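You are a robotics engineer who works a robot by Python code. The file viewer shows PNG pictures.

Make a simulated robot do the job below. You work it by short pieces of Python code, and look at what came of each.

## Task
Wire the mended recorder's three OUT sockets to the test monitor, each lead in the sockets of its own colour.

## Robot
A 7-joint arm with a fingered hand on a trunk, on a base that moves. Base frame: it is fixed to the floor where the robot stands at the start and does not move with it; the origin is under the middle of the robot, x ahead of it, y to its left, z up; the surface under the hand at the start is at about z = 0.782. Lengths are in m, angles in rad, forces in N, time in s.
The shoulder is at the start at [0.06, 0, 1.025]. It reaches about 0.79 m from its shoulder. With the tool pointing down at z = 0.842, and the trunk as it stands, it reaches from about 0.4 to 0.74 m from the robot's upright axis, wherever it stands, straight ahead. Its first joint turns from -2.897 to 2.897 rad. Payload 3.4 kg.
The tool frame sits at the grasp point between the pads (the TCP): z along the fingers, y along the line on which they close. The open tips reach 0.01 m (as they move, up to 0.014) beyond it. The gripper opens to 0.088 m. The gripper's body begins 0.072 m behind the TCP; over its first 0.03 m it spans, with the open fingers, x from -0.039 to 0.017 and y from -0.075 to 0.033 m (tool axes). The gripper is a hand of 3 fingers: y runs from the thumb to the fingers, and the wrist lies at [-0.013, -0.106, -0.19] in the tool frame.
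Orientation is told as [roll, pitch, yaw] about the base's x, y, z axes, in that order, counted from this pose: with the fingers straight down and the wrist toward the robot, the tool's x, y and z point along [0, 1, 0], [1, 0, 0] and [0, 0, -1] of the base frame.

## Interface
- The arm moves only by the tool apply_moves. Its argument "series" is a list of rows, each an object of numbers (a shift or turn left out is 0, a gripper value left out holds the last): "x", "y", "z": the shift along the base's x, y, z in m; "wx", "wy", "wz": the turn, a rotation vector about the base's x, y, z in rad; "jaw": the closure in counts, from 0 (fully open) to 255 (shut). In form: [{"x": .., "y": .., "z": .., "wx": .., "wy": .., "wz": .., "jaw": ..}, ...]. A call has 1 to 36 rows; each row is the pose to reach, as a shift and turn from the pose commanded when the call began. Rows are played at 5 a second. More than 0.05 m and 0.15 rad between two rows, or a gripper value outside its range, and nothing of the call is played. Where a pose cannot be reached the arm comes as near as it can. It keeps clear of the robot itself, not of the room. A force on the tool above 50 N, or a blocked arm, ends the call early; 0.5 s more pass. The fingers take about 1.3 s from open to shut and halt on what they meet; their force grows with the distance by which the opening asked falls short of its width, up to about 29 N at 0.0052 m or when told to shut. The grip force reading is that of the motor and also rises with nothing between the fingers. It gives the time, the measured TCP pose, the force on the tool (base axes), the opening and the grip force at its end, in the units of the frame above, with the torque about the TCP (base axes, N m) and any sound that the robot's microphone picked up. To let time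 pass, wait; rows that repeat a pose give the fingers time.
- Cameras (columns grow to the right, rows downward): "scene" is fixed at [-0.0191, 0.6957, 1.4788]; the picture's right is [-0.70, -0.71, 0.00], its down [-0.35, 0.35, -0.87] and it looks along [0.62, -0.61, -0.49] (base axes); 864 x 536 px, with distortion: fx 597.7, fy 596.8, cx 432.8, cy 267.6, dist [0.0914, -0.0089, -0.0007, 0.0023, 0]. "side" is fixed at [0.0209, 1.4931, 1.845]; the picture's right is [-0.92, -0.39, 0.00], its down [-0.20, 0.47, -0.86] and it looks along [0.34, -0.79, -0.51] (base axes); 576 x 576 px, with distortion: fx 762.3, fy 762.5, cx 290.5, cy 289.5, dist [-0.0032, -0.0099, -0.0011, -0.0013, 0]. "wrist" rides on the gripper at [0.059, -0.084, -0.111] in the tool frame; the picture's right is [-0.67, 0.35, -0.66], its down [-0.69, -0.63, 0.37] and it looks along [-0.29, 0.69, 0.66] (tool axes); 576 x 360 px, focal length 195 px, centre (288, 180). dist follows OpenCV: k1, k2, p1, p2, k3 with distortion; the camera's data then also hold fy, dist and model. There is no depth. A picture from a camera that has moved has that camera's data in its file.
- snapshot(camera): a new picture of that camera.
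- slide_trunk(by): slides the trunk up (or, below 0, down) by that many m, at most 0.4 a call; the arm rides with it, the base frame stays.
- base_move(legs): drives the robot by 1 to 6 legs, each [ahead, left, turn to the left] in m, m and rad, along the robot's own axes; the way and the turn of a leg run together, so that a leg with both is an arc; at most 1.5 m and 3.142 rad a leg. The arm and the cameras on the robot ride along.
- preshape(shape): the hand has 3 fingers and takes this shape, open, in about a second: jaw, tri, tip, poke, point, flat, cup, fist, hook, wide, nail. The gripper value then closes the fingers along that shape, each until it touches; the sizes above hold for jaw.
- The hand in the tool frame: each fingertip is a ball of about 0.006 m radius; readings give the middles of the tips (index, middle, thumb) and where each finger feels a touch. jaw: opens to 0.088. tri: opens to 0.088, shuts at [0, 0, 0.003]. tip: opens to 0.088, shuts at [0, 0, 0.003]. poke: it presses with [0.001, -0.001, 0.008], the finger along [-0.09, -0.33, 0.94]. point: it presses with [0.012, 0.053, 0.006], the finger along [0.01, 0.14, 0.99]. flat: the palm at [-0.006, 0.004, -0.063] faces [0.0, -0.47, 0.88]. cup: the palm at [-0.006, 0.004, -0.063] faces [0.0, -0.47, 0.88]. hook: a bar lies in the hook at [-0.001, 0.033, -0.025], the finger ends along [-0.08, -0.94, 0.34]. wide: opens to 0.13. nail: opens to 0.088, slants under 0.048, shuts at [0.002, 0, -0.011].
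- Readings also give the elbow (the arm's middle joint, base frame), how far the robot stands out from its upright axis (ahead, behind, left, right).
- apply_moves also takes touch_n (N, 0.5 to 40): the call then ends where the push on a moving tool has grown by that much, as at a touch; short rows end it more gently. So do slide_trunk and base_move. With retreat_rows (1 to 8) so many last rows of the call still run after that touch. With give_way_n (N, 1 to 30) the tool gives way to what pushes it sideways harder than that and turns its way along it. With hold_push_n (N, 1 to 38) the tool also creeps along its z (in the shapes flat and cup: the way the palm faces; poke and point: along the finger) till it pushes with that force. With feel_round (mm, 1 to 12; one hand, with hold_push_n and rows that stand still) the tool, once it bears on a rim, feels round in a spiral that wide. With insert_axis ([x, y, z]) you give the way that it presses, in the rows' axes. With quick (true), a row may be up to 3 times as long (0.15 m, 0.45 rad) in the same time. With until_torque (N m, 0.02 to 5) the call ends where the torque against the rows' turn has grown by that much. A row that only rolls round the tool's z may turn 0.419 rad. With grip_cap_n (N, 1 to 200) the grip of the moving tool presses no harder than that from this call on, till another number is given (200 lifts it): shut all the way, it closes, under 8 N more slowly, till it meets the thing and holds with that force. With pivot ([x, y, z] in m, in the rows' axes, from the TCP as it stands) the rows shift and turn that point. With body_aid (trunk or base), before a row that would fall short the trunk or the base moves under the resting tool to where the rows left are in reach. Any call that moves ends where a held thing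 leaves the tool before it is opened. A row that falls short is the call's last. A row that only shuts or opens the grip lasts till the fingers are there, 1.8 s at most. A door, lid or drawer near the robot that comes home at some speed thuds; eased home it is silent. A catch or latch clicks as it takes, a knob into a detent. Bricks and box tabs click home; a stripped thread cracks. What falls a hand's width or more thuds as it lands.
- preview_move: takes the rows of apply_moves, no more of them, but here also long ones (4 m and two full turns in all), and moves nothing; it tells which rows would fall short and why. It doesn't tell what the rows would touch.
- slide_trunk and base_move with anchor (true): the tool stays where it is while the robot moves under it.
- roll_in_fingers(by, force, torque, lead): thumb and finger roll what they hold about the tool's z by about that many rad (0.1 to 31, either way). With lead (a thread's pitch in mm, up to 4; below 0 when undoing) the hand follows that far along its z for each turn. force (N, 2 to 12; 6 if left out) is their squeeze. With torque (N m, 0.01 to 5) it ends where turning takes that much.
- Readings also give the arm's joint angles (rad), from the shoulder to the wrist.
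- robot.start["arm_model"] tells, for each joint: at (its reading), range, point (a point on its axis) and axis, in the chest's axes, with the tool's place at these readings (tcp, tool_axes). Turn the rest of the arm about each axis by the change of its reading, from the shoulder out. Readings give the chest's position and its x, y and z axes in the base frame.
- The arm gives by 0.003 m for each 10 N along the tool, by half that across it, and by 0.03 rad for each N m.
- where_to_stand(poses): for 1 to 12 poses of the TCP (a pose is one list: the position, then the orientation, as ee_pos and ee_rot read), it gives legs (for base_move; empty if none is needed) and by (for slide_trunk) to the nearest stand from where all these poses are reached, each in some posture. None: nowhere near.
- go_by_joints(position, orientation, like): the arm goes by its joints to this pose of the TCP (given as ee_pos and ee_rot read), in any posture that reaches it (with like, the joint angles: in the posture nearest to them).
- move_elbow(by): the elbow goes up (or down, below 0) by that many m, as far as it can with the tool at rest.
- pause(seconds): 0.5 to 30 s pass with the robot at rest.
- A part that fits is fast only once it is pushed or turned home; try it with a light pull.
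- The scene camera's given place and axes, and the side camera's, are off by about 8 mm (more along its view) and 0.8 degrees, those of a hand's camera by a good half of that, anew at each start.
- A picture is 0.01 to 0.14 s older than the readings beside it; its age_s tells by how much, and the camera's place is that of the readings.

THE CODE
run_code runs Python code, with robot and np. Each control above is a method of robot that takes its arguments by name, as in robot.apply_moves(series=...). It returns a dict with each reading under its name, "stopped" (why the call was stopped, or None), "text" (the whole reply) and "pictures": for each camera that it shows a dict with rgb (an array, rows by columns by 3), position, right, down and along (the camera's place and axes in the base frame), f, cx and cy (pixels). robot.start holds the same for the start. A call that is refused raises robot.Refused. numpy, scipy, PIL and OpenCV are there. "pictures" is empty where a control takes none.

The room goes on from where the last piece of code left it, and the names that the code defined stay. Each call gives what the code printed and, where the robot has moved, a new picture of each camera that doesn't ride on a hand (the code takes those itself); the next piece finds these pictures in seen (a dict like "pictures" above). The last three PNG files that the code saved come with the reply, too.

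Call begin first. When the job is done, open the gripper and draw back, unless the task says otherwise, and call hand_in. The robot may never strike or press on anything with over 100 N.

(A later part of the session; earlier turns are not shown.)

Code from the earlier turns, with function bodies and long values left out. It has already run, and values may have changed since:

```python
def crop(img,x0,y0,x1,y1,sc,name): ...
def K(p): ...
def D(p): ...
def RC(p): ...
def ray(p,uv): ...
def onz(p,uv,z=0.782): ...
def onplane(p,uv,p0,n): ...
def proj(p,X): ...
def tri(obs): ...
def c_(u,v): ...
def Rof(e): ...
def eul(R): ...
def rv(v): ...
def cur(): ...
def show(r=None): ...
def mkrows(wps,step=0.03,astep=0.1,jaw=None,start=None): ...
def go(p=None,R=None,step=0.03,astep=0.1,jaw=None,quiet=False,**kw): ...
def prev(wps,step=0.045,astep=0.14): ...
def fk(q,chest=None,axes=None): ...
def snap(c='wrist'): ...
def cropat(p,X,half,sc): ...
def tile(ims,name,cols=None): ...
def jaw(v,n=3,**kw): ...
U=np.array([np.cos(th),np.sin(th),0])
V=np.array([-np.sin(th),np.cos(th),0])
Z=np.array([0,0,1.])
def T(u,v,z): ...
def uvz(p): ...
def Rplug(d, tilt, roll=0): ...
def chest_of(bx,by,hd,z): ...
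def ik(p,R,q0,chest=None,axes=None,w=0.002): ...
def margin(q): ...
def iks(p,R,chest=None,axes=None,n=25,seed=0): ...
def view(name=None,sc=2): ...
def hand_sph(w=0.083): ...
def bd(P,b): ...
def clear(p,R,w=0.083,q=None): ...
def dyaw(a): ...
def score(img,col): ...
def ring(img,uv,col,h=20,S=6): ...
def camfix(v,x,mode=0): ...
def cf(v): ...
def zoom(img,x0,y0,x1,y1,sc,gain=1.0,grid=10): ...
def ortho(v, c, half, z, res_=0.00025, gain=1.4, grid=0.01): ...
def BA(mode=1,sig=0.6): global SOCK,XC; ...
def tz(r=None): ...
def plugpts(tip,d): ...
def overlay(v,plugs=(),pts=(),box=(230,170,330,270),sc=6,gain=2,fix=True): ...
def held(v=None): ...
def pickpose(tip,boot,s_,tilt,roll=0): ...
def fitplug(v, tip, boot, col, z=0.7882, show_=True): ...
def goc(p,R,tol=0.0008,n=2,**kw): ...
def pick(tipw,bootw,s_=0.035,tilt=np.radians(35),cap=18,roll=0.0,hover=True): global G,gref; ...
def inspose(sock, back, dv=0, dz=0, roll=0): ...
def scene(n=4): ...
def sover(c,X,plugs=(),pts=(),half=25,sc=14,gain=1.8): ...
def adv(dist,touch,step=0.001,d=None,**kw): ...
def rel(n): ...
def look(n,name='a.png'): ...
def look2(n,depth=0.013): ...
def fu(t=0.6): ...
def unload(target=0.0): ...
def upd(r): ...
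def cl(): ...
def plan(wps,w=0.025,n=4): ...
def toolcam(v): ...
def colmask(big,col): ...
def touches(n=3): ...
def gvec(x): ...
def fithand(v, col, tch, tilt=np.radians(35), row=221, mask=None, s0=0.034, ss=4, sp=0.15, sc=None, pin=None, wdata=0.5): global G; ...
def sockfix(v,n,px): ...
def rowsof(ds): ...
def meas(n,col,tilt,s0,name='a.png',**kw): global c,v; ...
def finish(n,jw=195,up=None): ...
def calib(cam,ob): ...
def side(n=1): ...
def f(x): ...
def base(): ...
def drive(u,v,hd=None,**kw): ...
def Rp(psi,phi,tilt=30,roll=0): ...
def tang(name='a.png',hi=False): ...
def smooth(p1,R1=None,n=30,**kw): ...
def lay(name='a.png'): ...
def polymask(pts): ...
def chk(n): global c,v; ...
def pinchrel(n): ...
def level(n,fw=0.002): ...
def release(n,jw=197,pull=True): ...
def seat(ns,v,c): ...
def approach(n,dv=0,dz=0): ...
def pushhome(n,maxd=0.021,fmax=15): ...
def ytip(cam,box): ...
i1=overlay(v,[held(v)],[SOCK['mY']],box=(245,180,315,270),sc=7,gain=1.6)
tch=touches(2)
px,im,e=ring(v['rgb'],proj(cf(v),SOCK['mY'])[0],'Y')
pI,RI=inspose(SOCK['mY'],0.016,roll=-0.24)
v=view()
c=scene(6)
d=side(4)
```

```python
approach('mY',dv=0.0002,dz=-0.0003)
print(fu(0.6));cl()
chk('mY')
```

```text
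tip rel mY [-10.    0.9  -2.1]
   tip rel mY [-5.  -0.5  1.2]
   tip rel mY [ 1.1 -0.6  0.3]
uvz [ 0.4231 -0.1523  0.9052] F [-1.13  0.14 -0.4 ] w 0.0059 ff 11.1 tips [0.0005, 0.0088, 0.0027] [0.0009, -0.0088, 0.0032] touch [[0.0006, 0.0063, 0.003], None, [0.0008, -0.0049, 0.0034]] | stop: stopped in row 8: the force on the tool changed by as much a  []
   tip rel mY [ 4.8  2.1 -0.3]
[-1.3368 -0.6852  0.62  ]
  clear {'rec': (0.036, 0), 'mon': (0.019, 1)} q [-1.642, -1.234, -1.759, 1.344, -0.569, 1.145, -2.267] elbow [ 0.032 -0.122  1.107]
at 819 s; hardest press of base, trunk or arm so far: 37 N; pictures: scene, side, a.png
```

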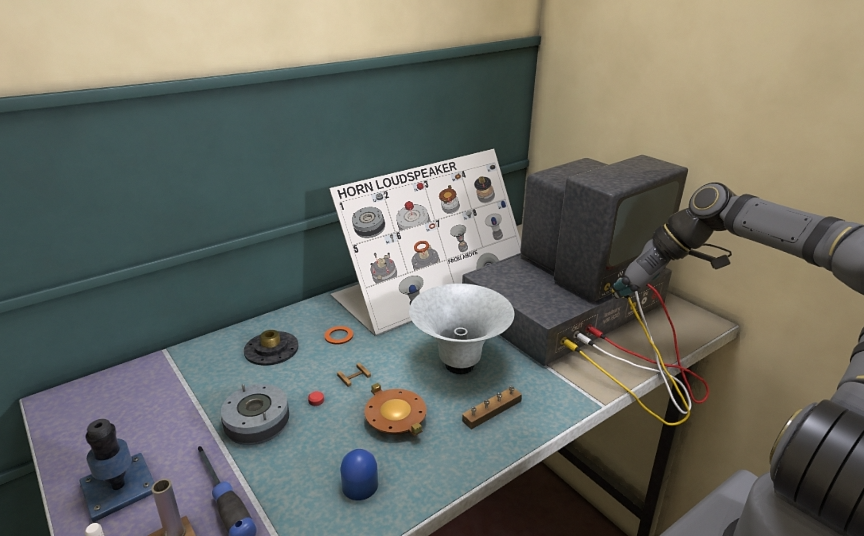

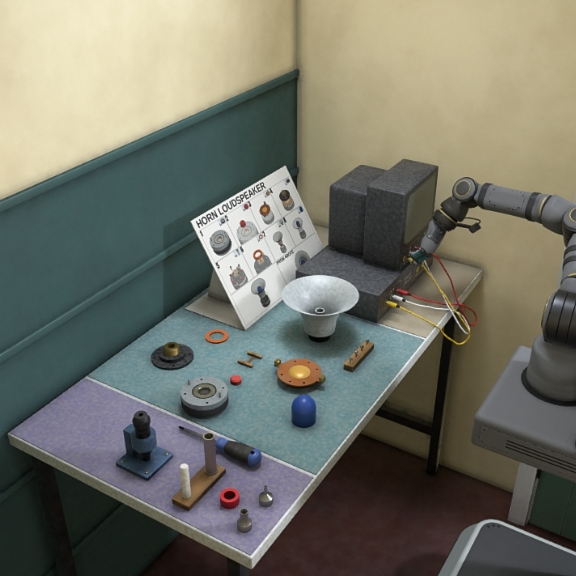

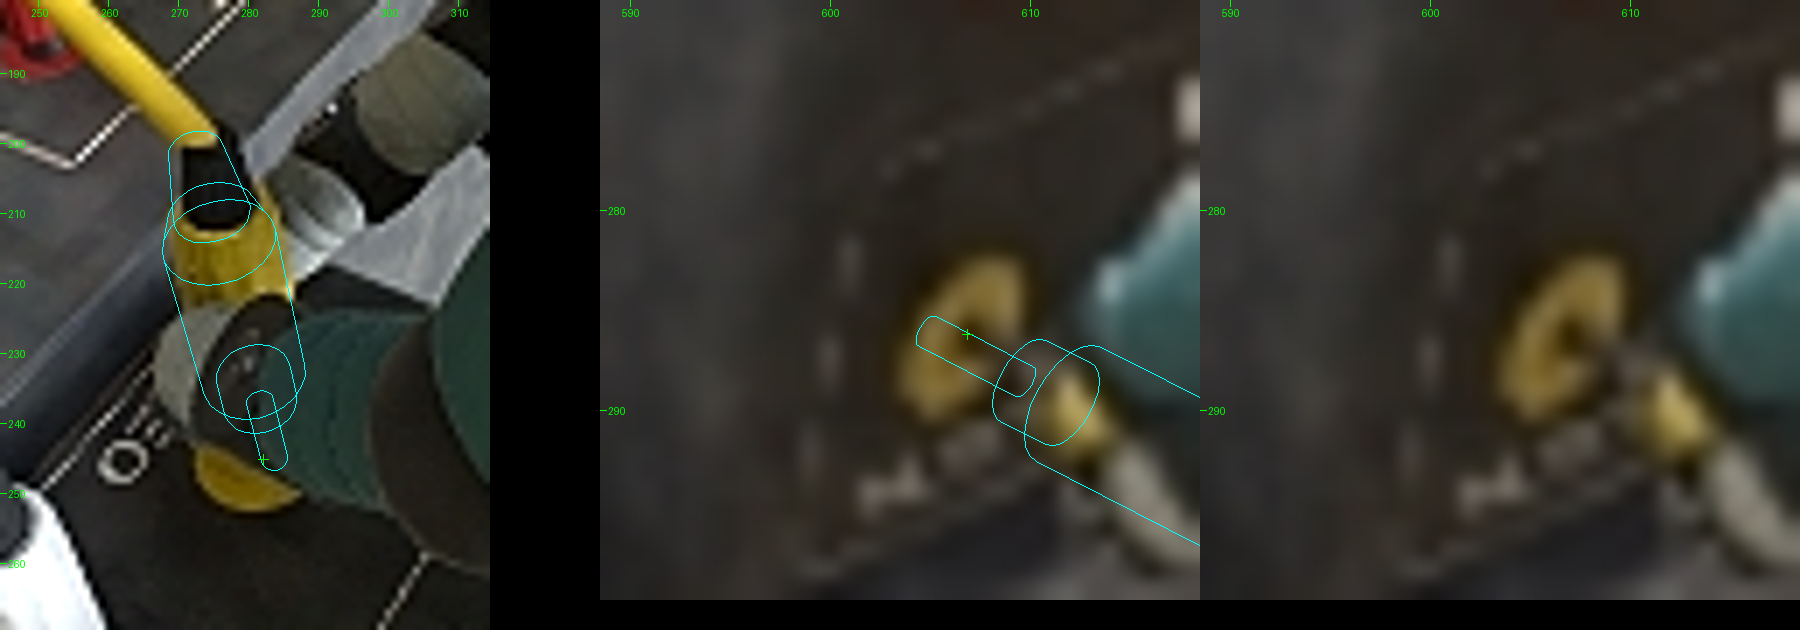

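```python
level('mY',fw=0.0008)
G={'tip':cur()[1].T@(0.033*U)+np.array([0.0005,-0.0003,0.0036]),'d':cur()[1].T@U}
ok=pushhome('mY');print(ok);cl()
chk('mY')
```

```text
pinch rel [-28.    1.3   0.3]
uvz [ 0.4251 -0.153   0.9047] F [-1.   -0.04  0.2 ] w 0.0064 ff 7.9 tips [0.0005, 0.0088, 0.0027] [-0.0005, -0.0091, 0.0036] touch [[0.0011, 0.0057, 0.0033], None, [-0.0002, -0.0046, 0.0026]] | stop:   []
   pinch rel [-26.    0.6  -0.2]
   depth 7.0 F [-1.8 -0.4 -0.2] pinch [-26.    0.5  -0.3]
   depth 10.5 F [-5.2  0.9  0.4] pinch [-22.5  -1.9  -1. ]
   depth 13.2 F [-8.7  0.2  0.2] pinch [-19.7  -0.6  -0.8]
   depth 14.5 F [-13.   1.  -1.] pinch [-18.5  -0.6   0.6]
  !! heard: snap
uvz [ 0.4363 -0.1543  0.9037] F [-13.07   0.26  -0.3 ] w 0.0066 ff 18.4 tips [0.0007, 0.008, 0.0033] [0.0003, -0.0086, 0.0024] touch [[0.0006, 0.0055, 0.0036], None, [-0.0003, -0.005, 0.002]] | stop:   ['heard: snap']
   tip rel mY [18.2 -0.6 -1.3]
True
  clear {'rec': (0.029, 0), 'mon': (0.006, 1)} q [-1.705, -1.25, -1.772, 1.267, -0.576, 1.164, -2.265] elbow [ 0.046 -0.121  1.102]
at 826 s; hardest press of base, trunk or arm so far: 37 N; pictures: scene, side, a.png
```

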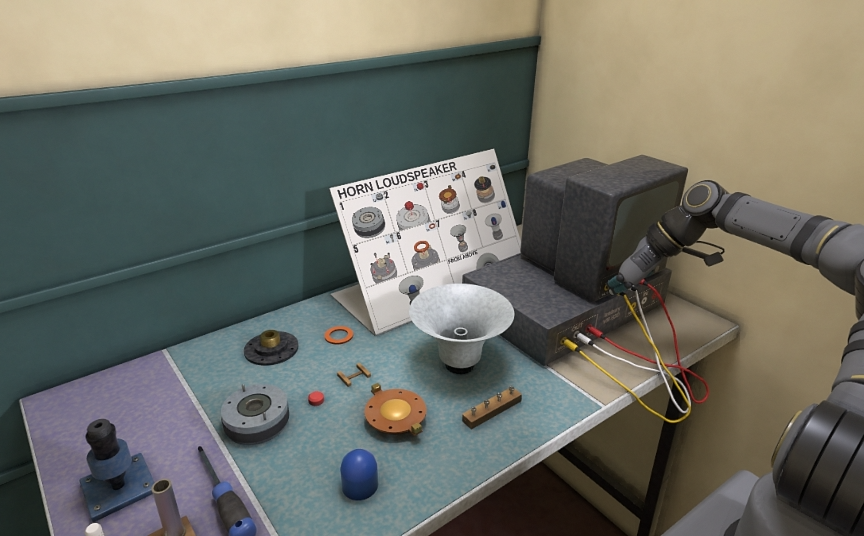

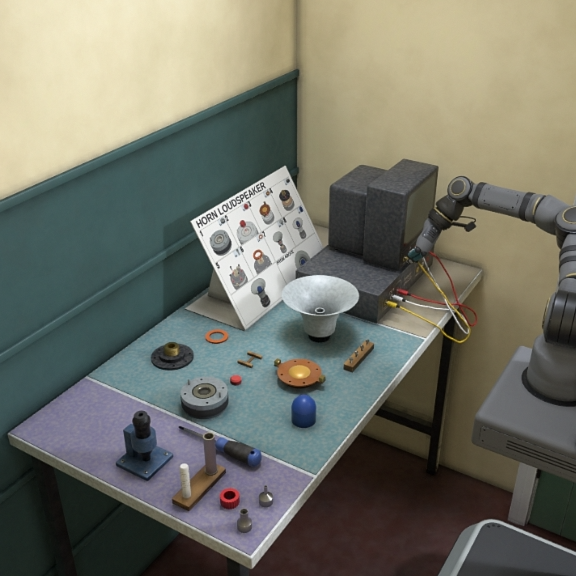

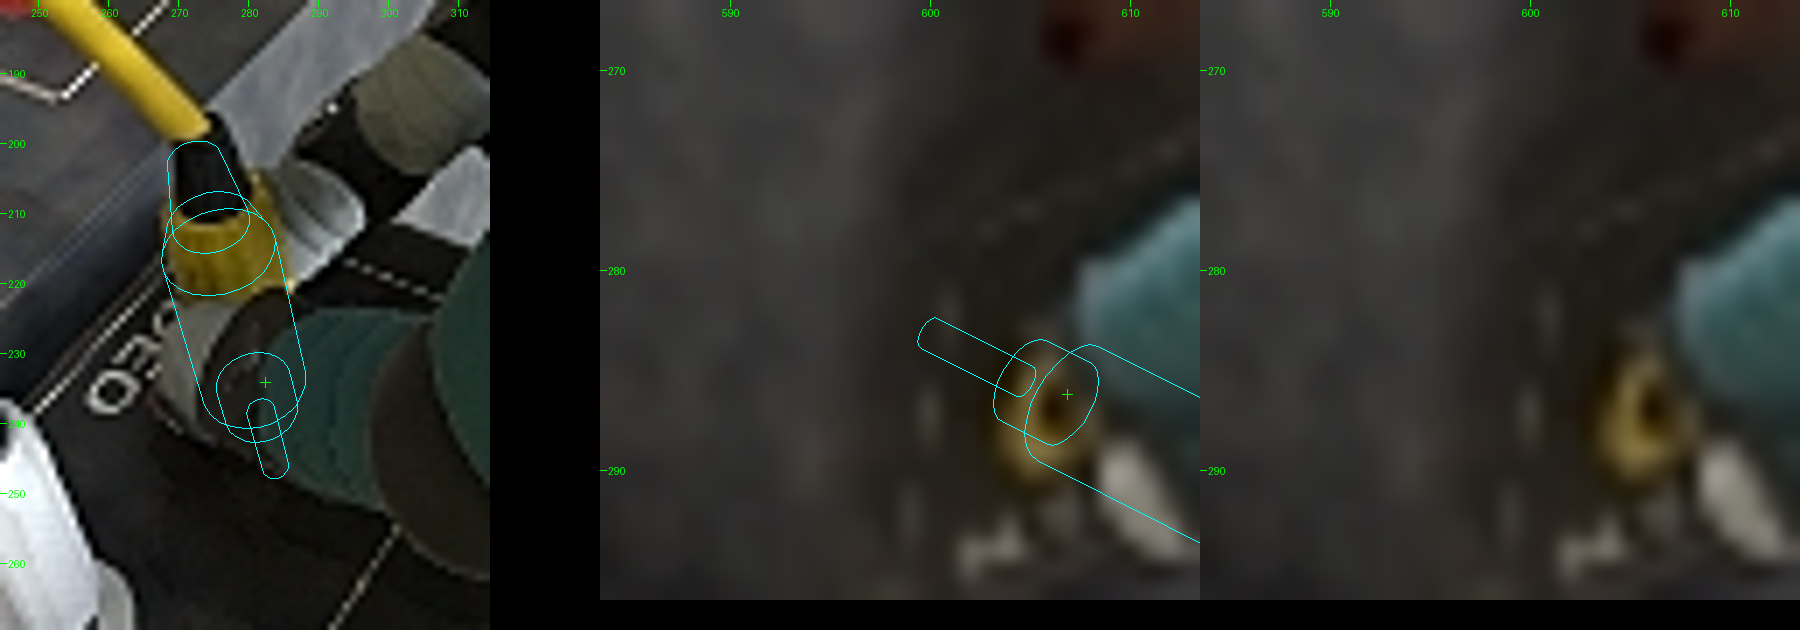

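```python
release('mY')
r=go(T(0.372,-0.125,0.965),None,step=0.008,quiet=True,touch_n=4);tz();cl()
jaw(180,2)
v=view('b.png');c=scene(4)
seat(['mY','mW'],v,c)
```

```text
unloaded 0.3917797254695494 [ 0.4341 -0.1534  0.904 ]
unloaded 3.2631826859213793 [ 0.435  -0.1539  0.9034]
   tip rel mY [16.9 -0.3 -1.4]
uvz [ 0.4342 -0.155   0.9038] F [ 0.54 -0.21  0.15] w 0.018 ff 0.0 tips [0.0008, 0.016, 0.0042] [0.0001, -0.0163, 0.0026] touch None | stop:   []
uvz [ 0.4128 -0.1467  0.933 ] F [ 0.13 -0.18  0.1 ] w 0.018 ff 0.1 tips [0.0008, 0.016, 0.0042] [0.0001, -0.0163, 0.0026] touch None | stop:   []
uvz [ 0.3714 -0.1255  0.9633] F [-0.59 -0.08  0.5 ] w 0.018 ff 0.1 tips [0.0008, 0.016, 0.0042] [0.0001, -0.0163, 0.0026] touch None | stop:   []
  clear {} q [-1.396, -1.1, -1.597, 1.606, -0.501, 1.162, -2.185] elbow [-0.024 -0.114  1.141]
at 845 s; hardest press of base, trunk or arm so far: 37 N; pictures: scene, side, b.png, a.png
```

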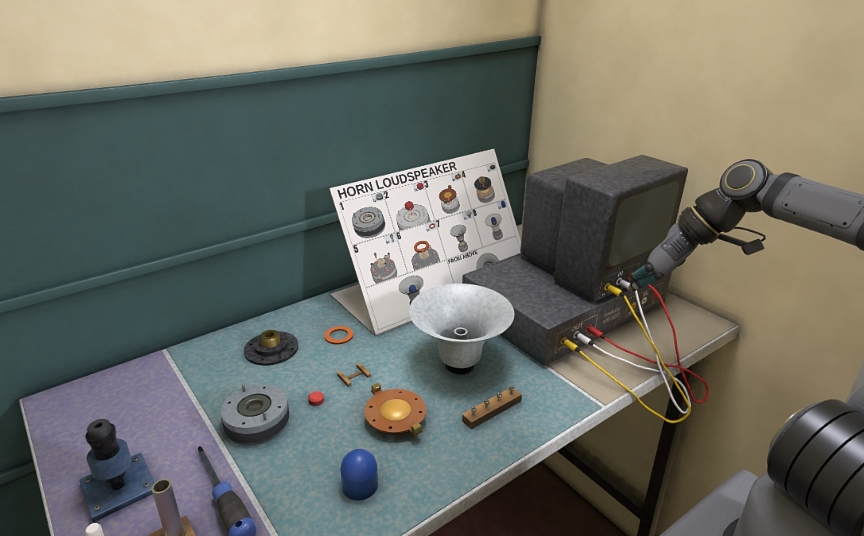

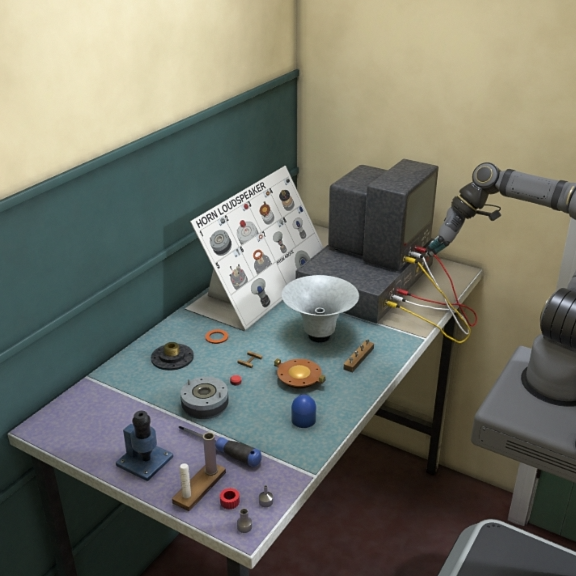

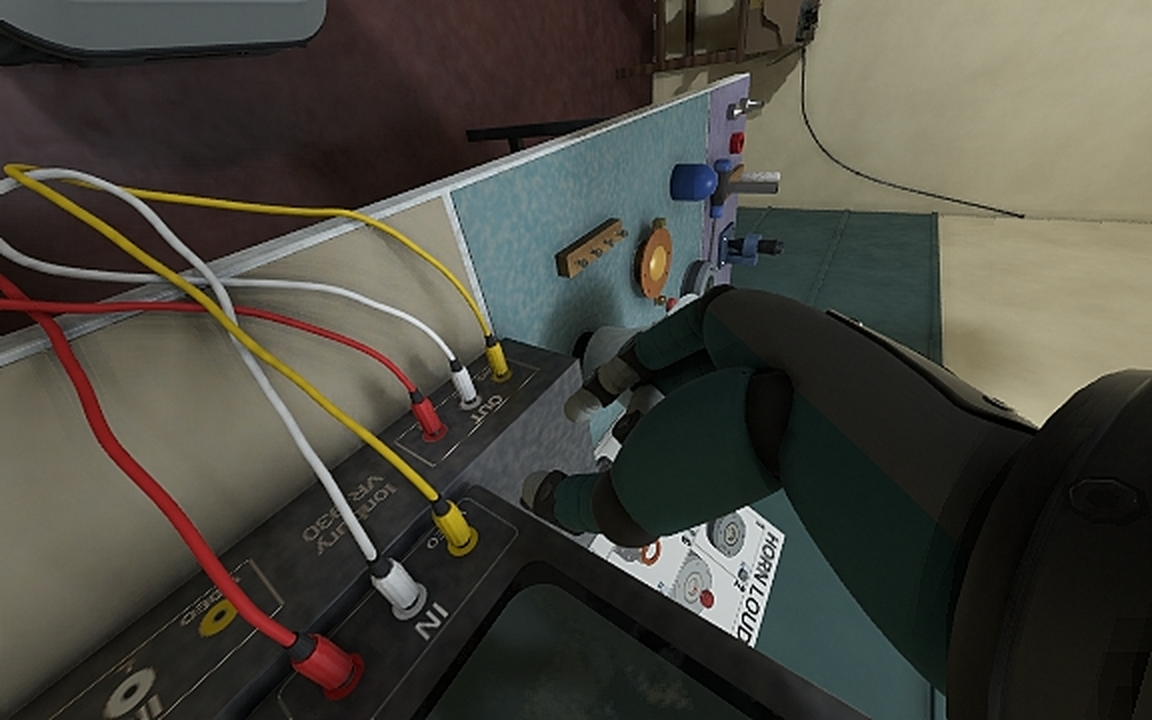

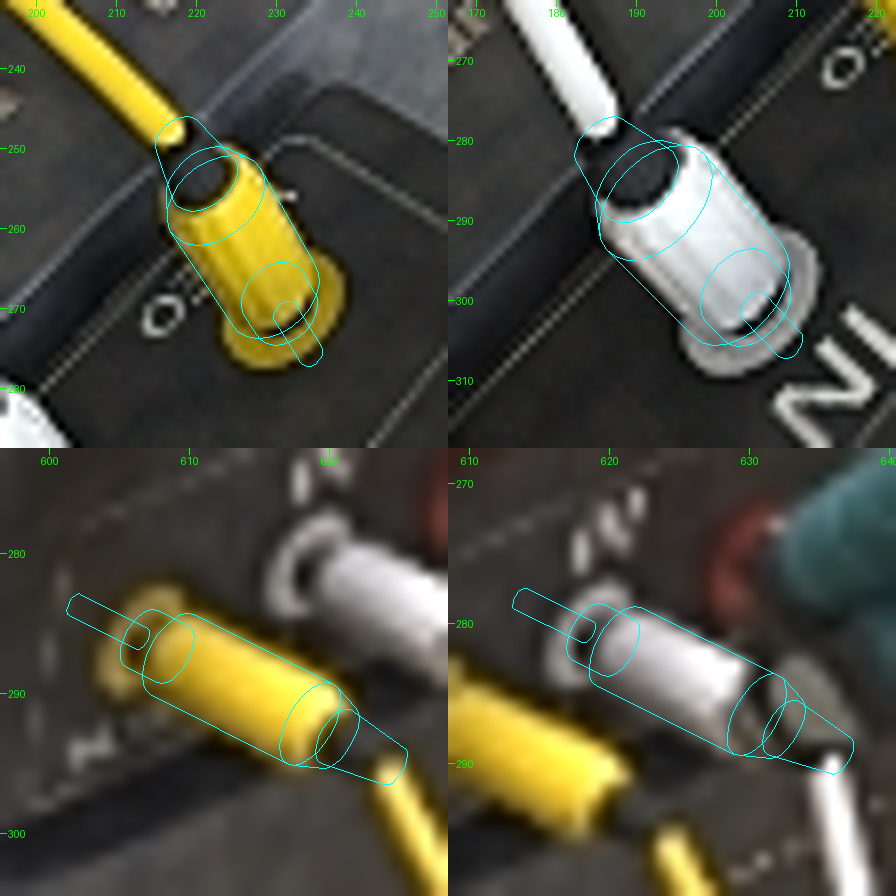

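```python
wps=[(T(0.325,-0.06,1.04),None)]
plan(wps,w=0.088)
r=go(*wps[0],step=0.015,quiet=True,touch_n=5);tz();cl()
jaw(0,4);tz()
drive(-0.17,0.14,touch_n=10);tz();cl()
upd(robot.pause(seconds=5))
c=scene(6);d=side(3)
ns=['oY','oW','oR','mY','mW','mR']
tile([sover(c,SOCK[n]-0.015*U,[(SOCK[n]+0.0135*U,U)],[],half=16,gain=1.3) for n in ns],'a.png',3)
s0=robot.start['pictures']
tile([zoom(s0['scene']['rgb'],0,140,760,536,2,1.0,100),zoom(c['rgb'],0,140,760,536,2,1.0,100)],'b.png',1)
tile([zoom(s0['side']['rgb'],0,150,500,576,2,1.0,100),zoom(d['rgb'],0,150,500,576,2,1.0,100)],'c.png',2)
```

```text
plan q [-1.1  -0.87 -1.33  1.85 -0.26  1.17 -2.12] err 0.0 margin 0.6 elbow [-0.08 -0.07  1.2 ]
  plan clear {}
uvz [ 0.3256 -0.0624  1.0414] F [ 0.11 -0.08  0.4 ] w 0.023 ff 0.1 tips [0.0003, 0.0186, 0.0041] [-0.0001, -0.0202, 0.0031] touch None | stop:   []
  clear {} q [-1.141, -0.965, -1.3, 1.827, -0.374, 1.204, -2.04] elbow [-0.073 -0.083  1.182]
uvz [ 0.3258 -0.0625  1.0413] F [ 0.06  0.07 -0.04] w 0.0803 ff 0.0 tips [0.0001, 0.0477, 0.002] [0.0, -0.0497, 0.0008] touch None | stop:   []
  base [-0.173  0.145] -0.143 chest [-0.172  0.144  1.025] stop None
uvz [ 0.2334 -0.0381  1.0412] F [-0.14  0.28 -0.2 ] w 0.0803 ff 0.0 tips [0.0001, 0.0477, 0.002] [0.0, -0.0497, 0.0008] touch None | stop:   []
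  clear {} q [-1.141, -0.963, -1.299, 1.827, -0.374, 1.204, -2.039] elbow [-0.169 -0.06   1.181]
at 863 s; hardest press of base, trunk or arm so far: 37 N; pictures: scene, side, a.png, b.png, c.png
```

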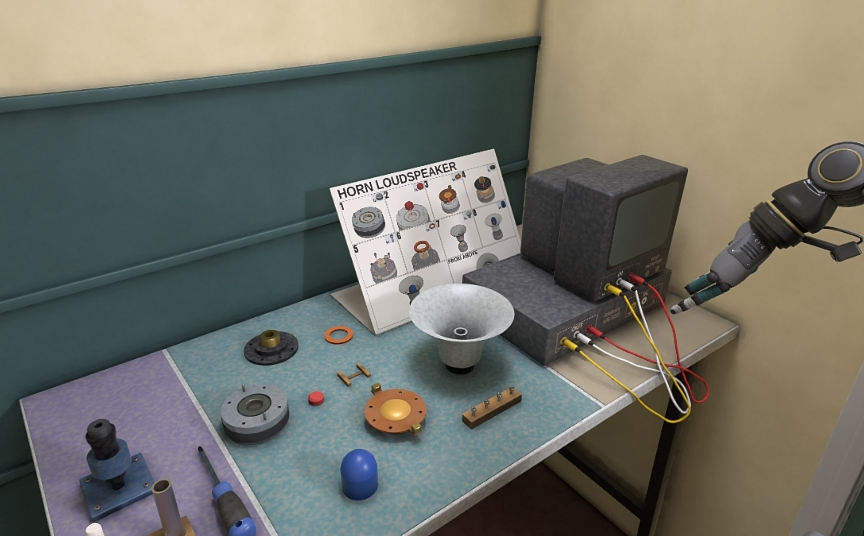

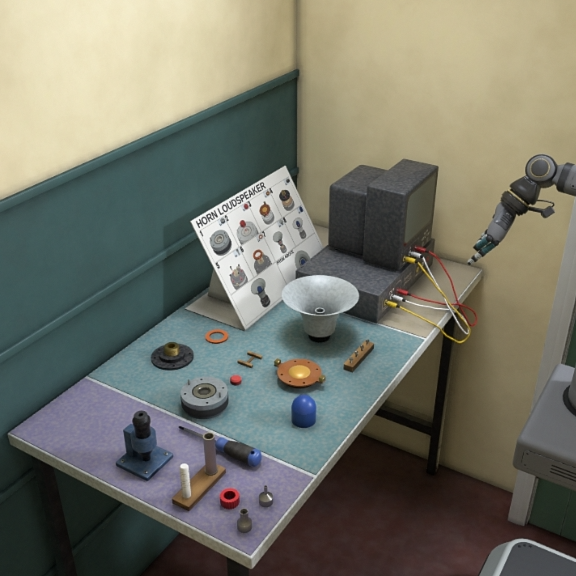

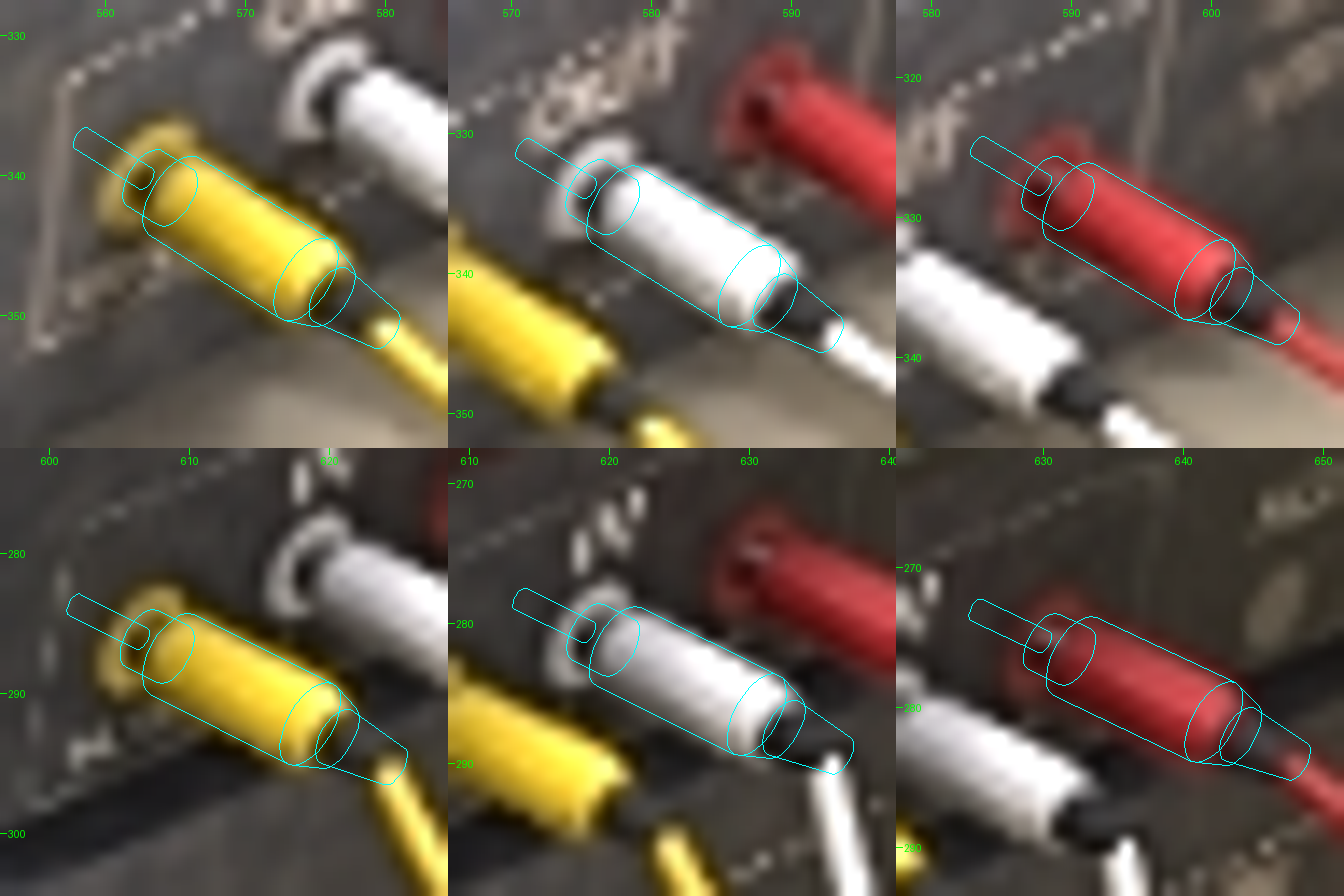

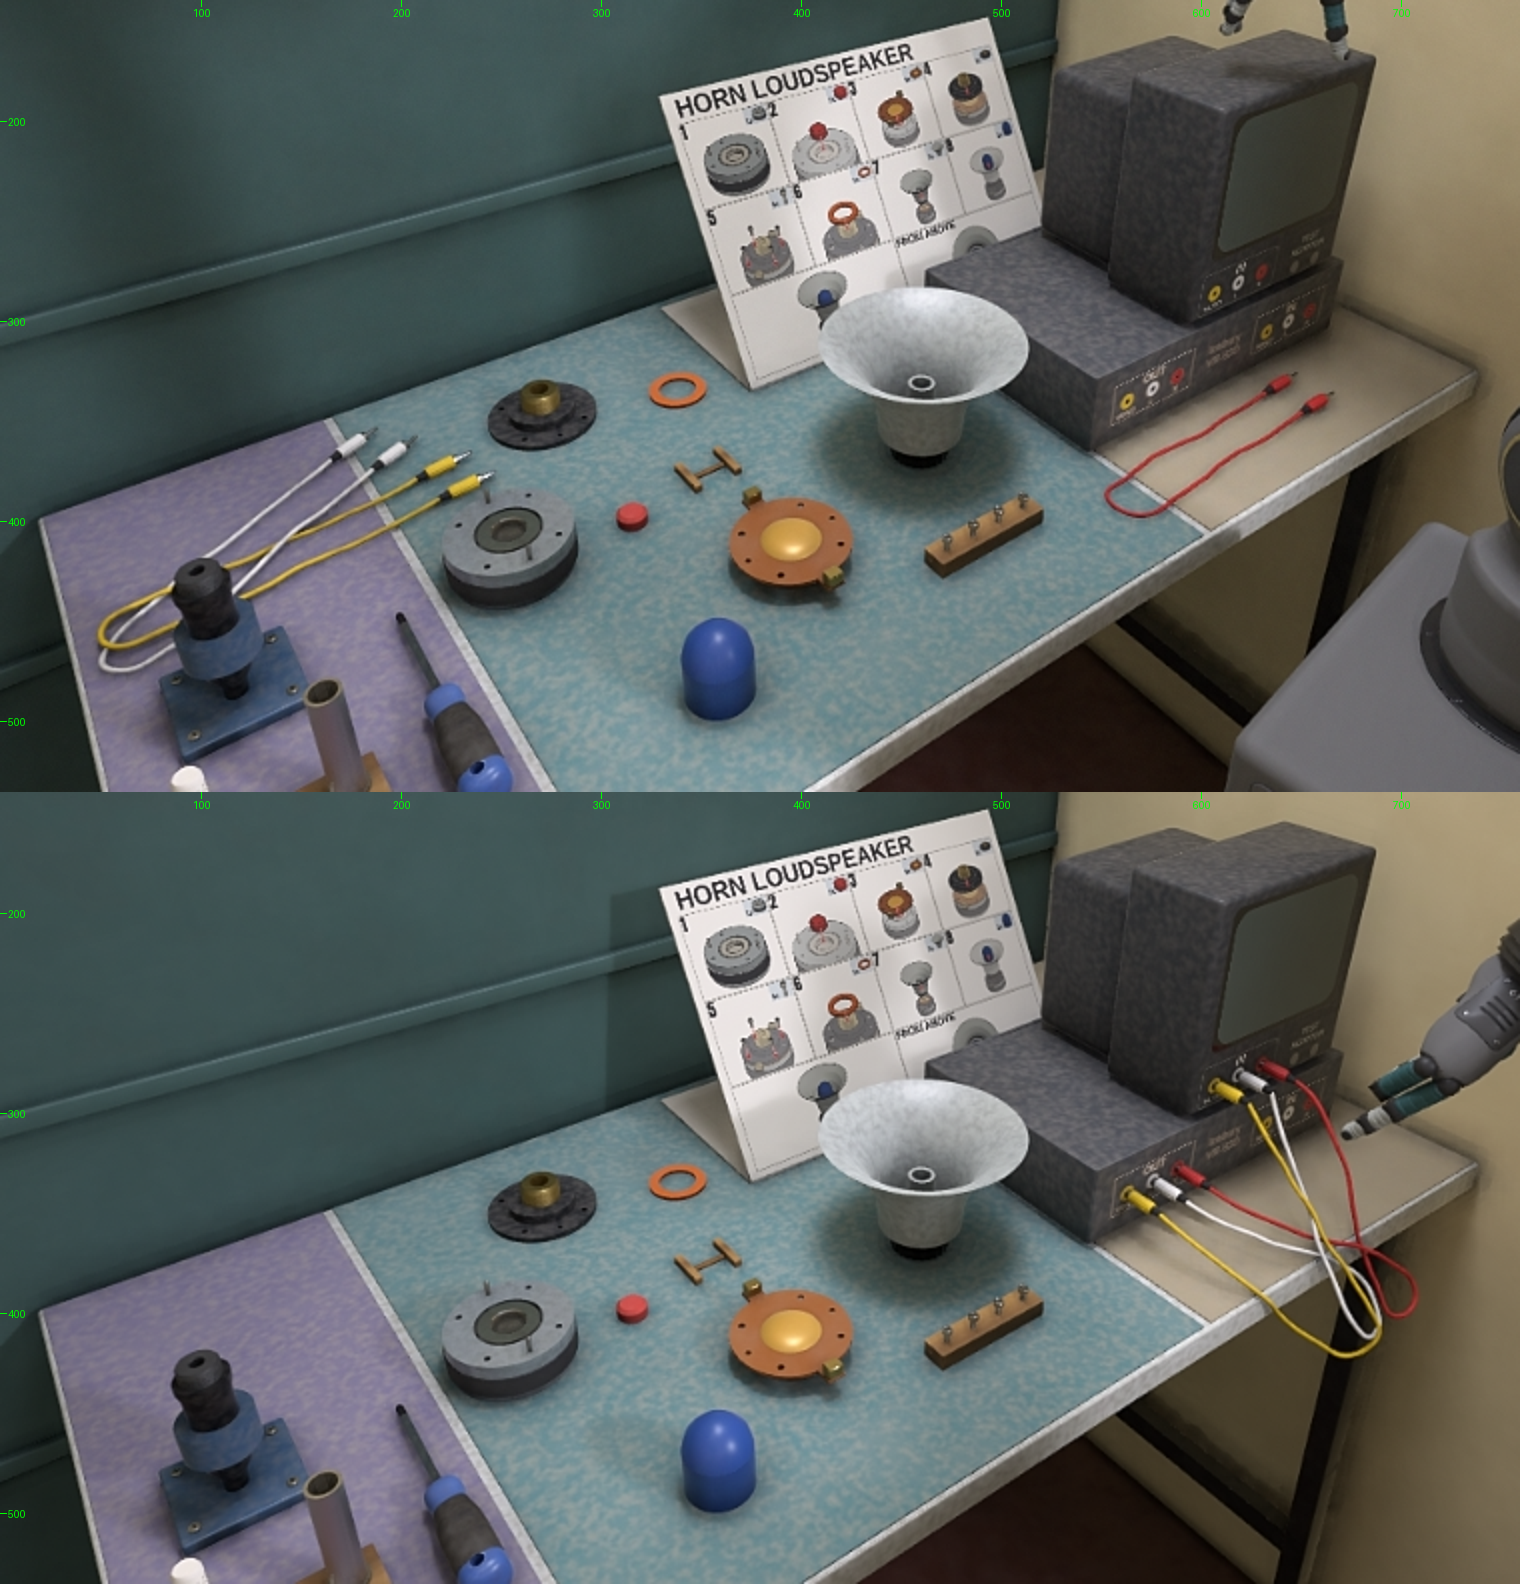

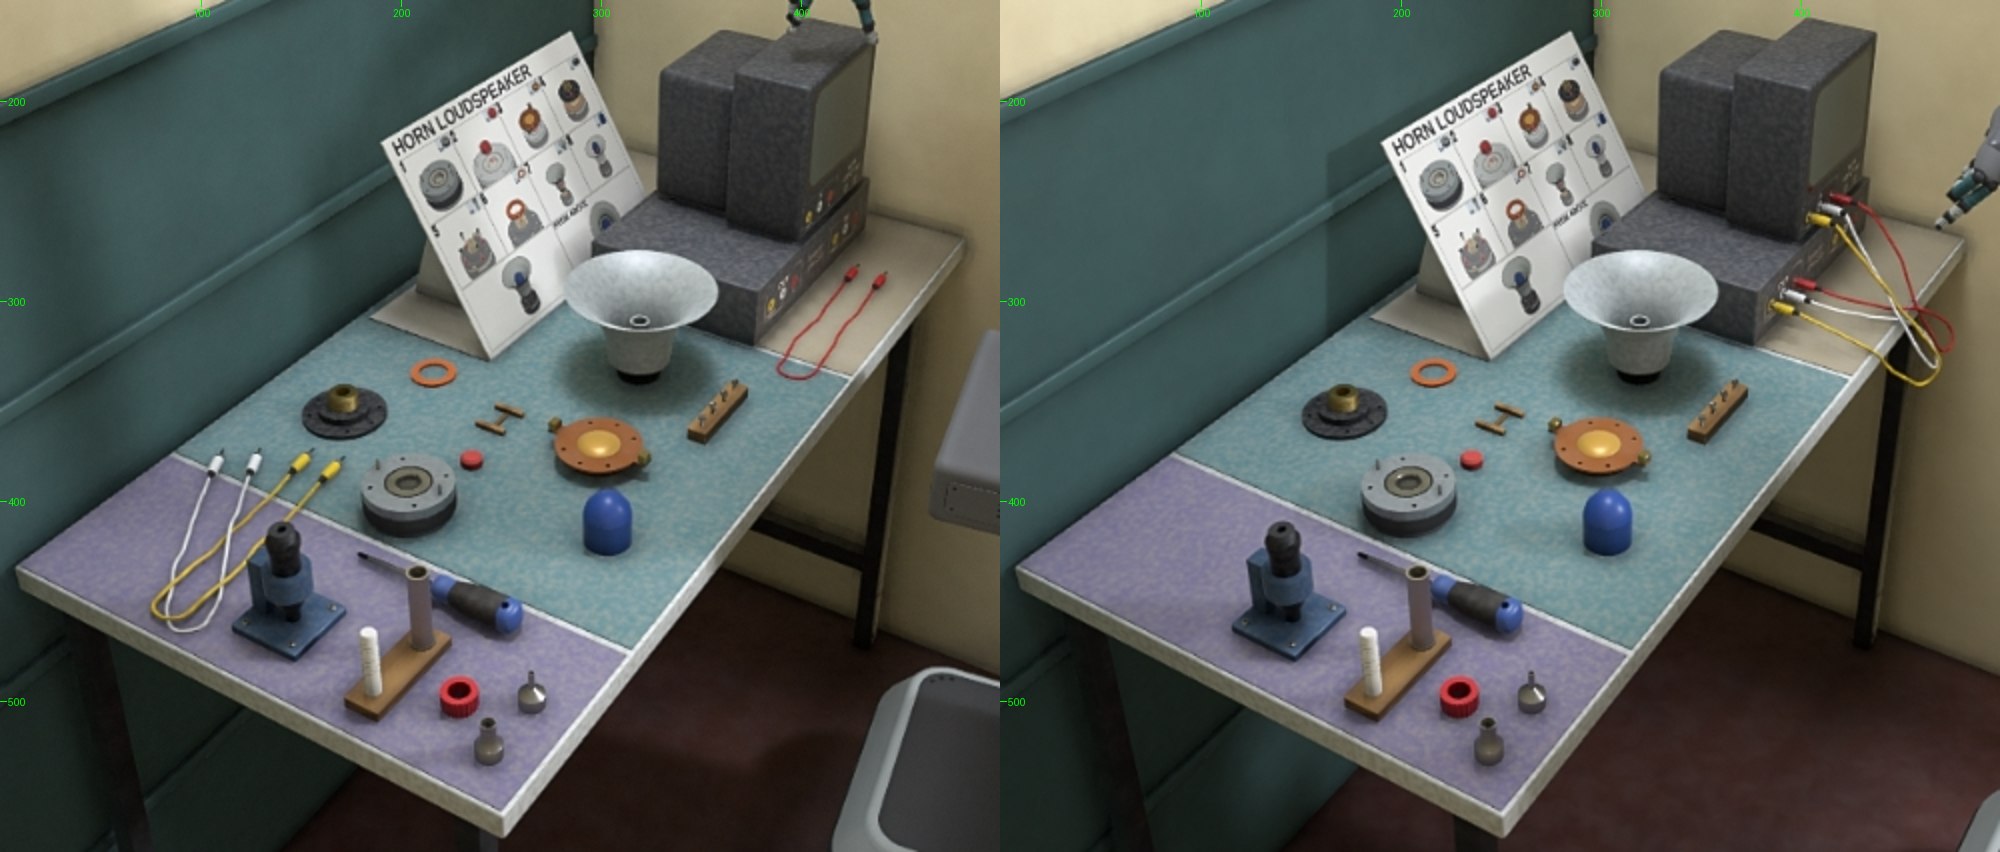

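Request:
hand_in()

```text
Handed in.
```

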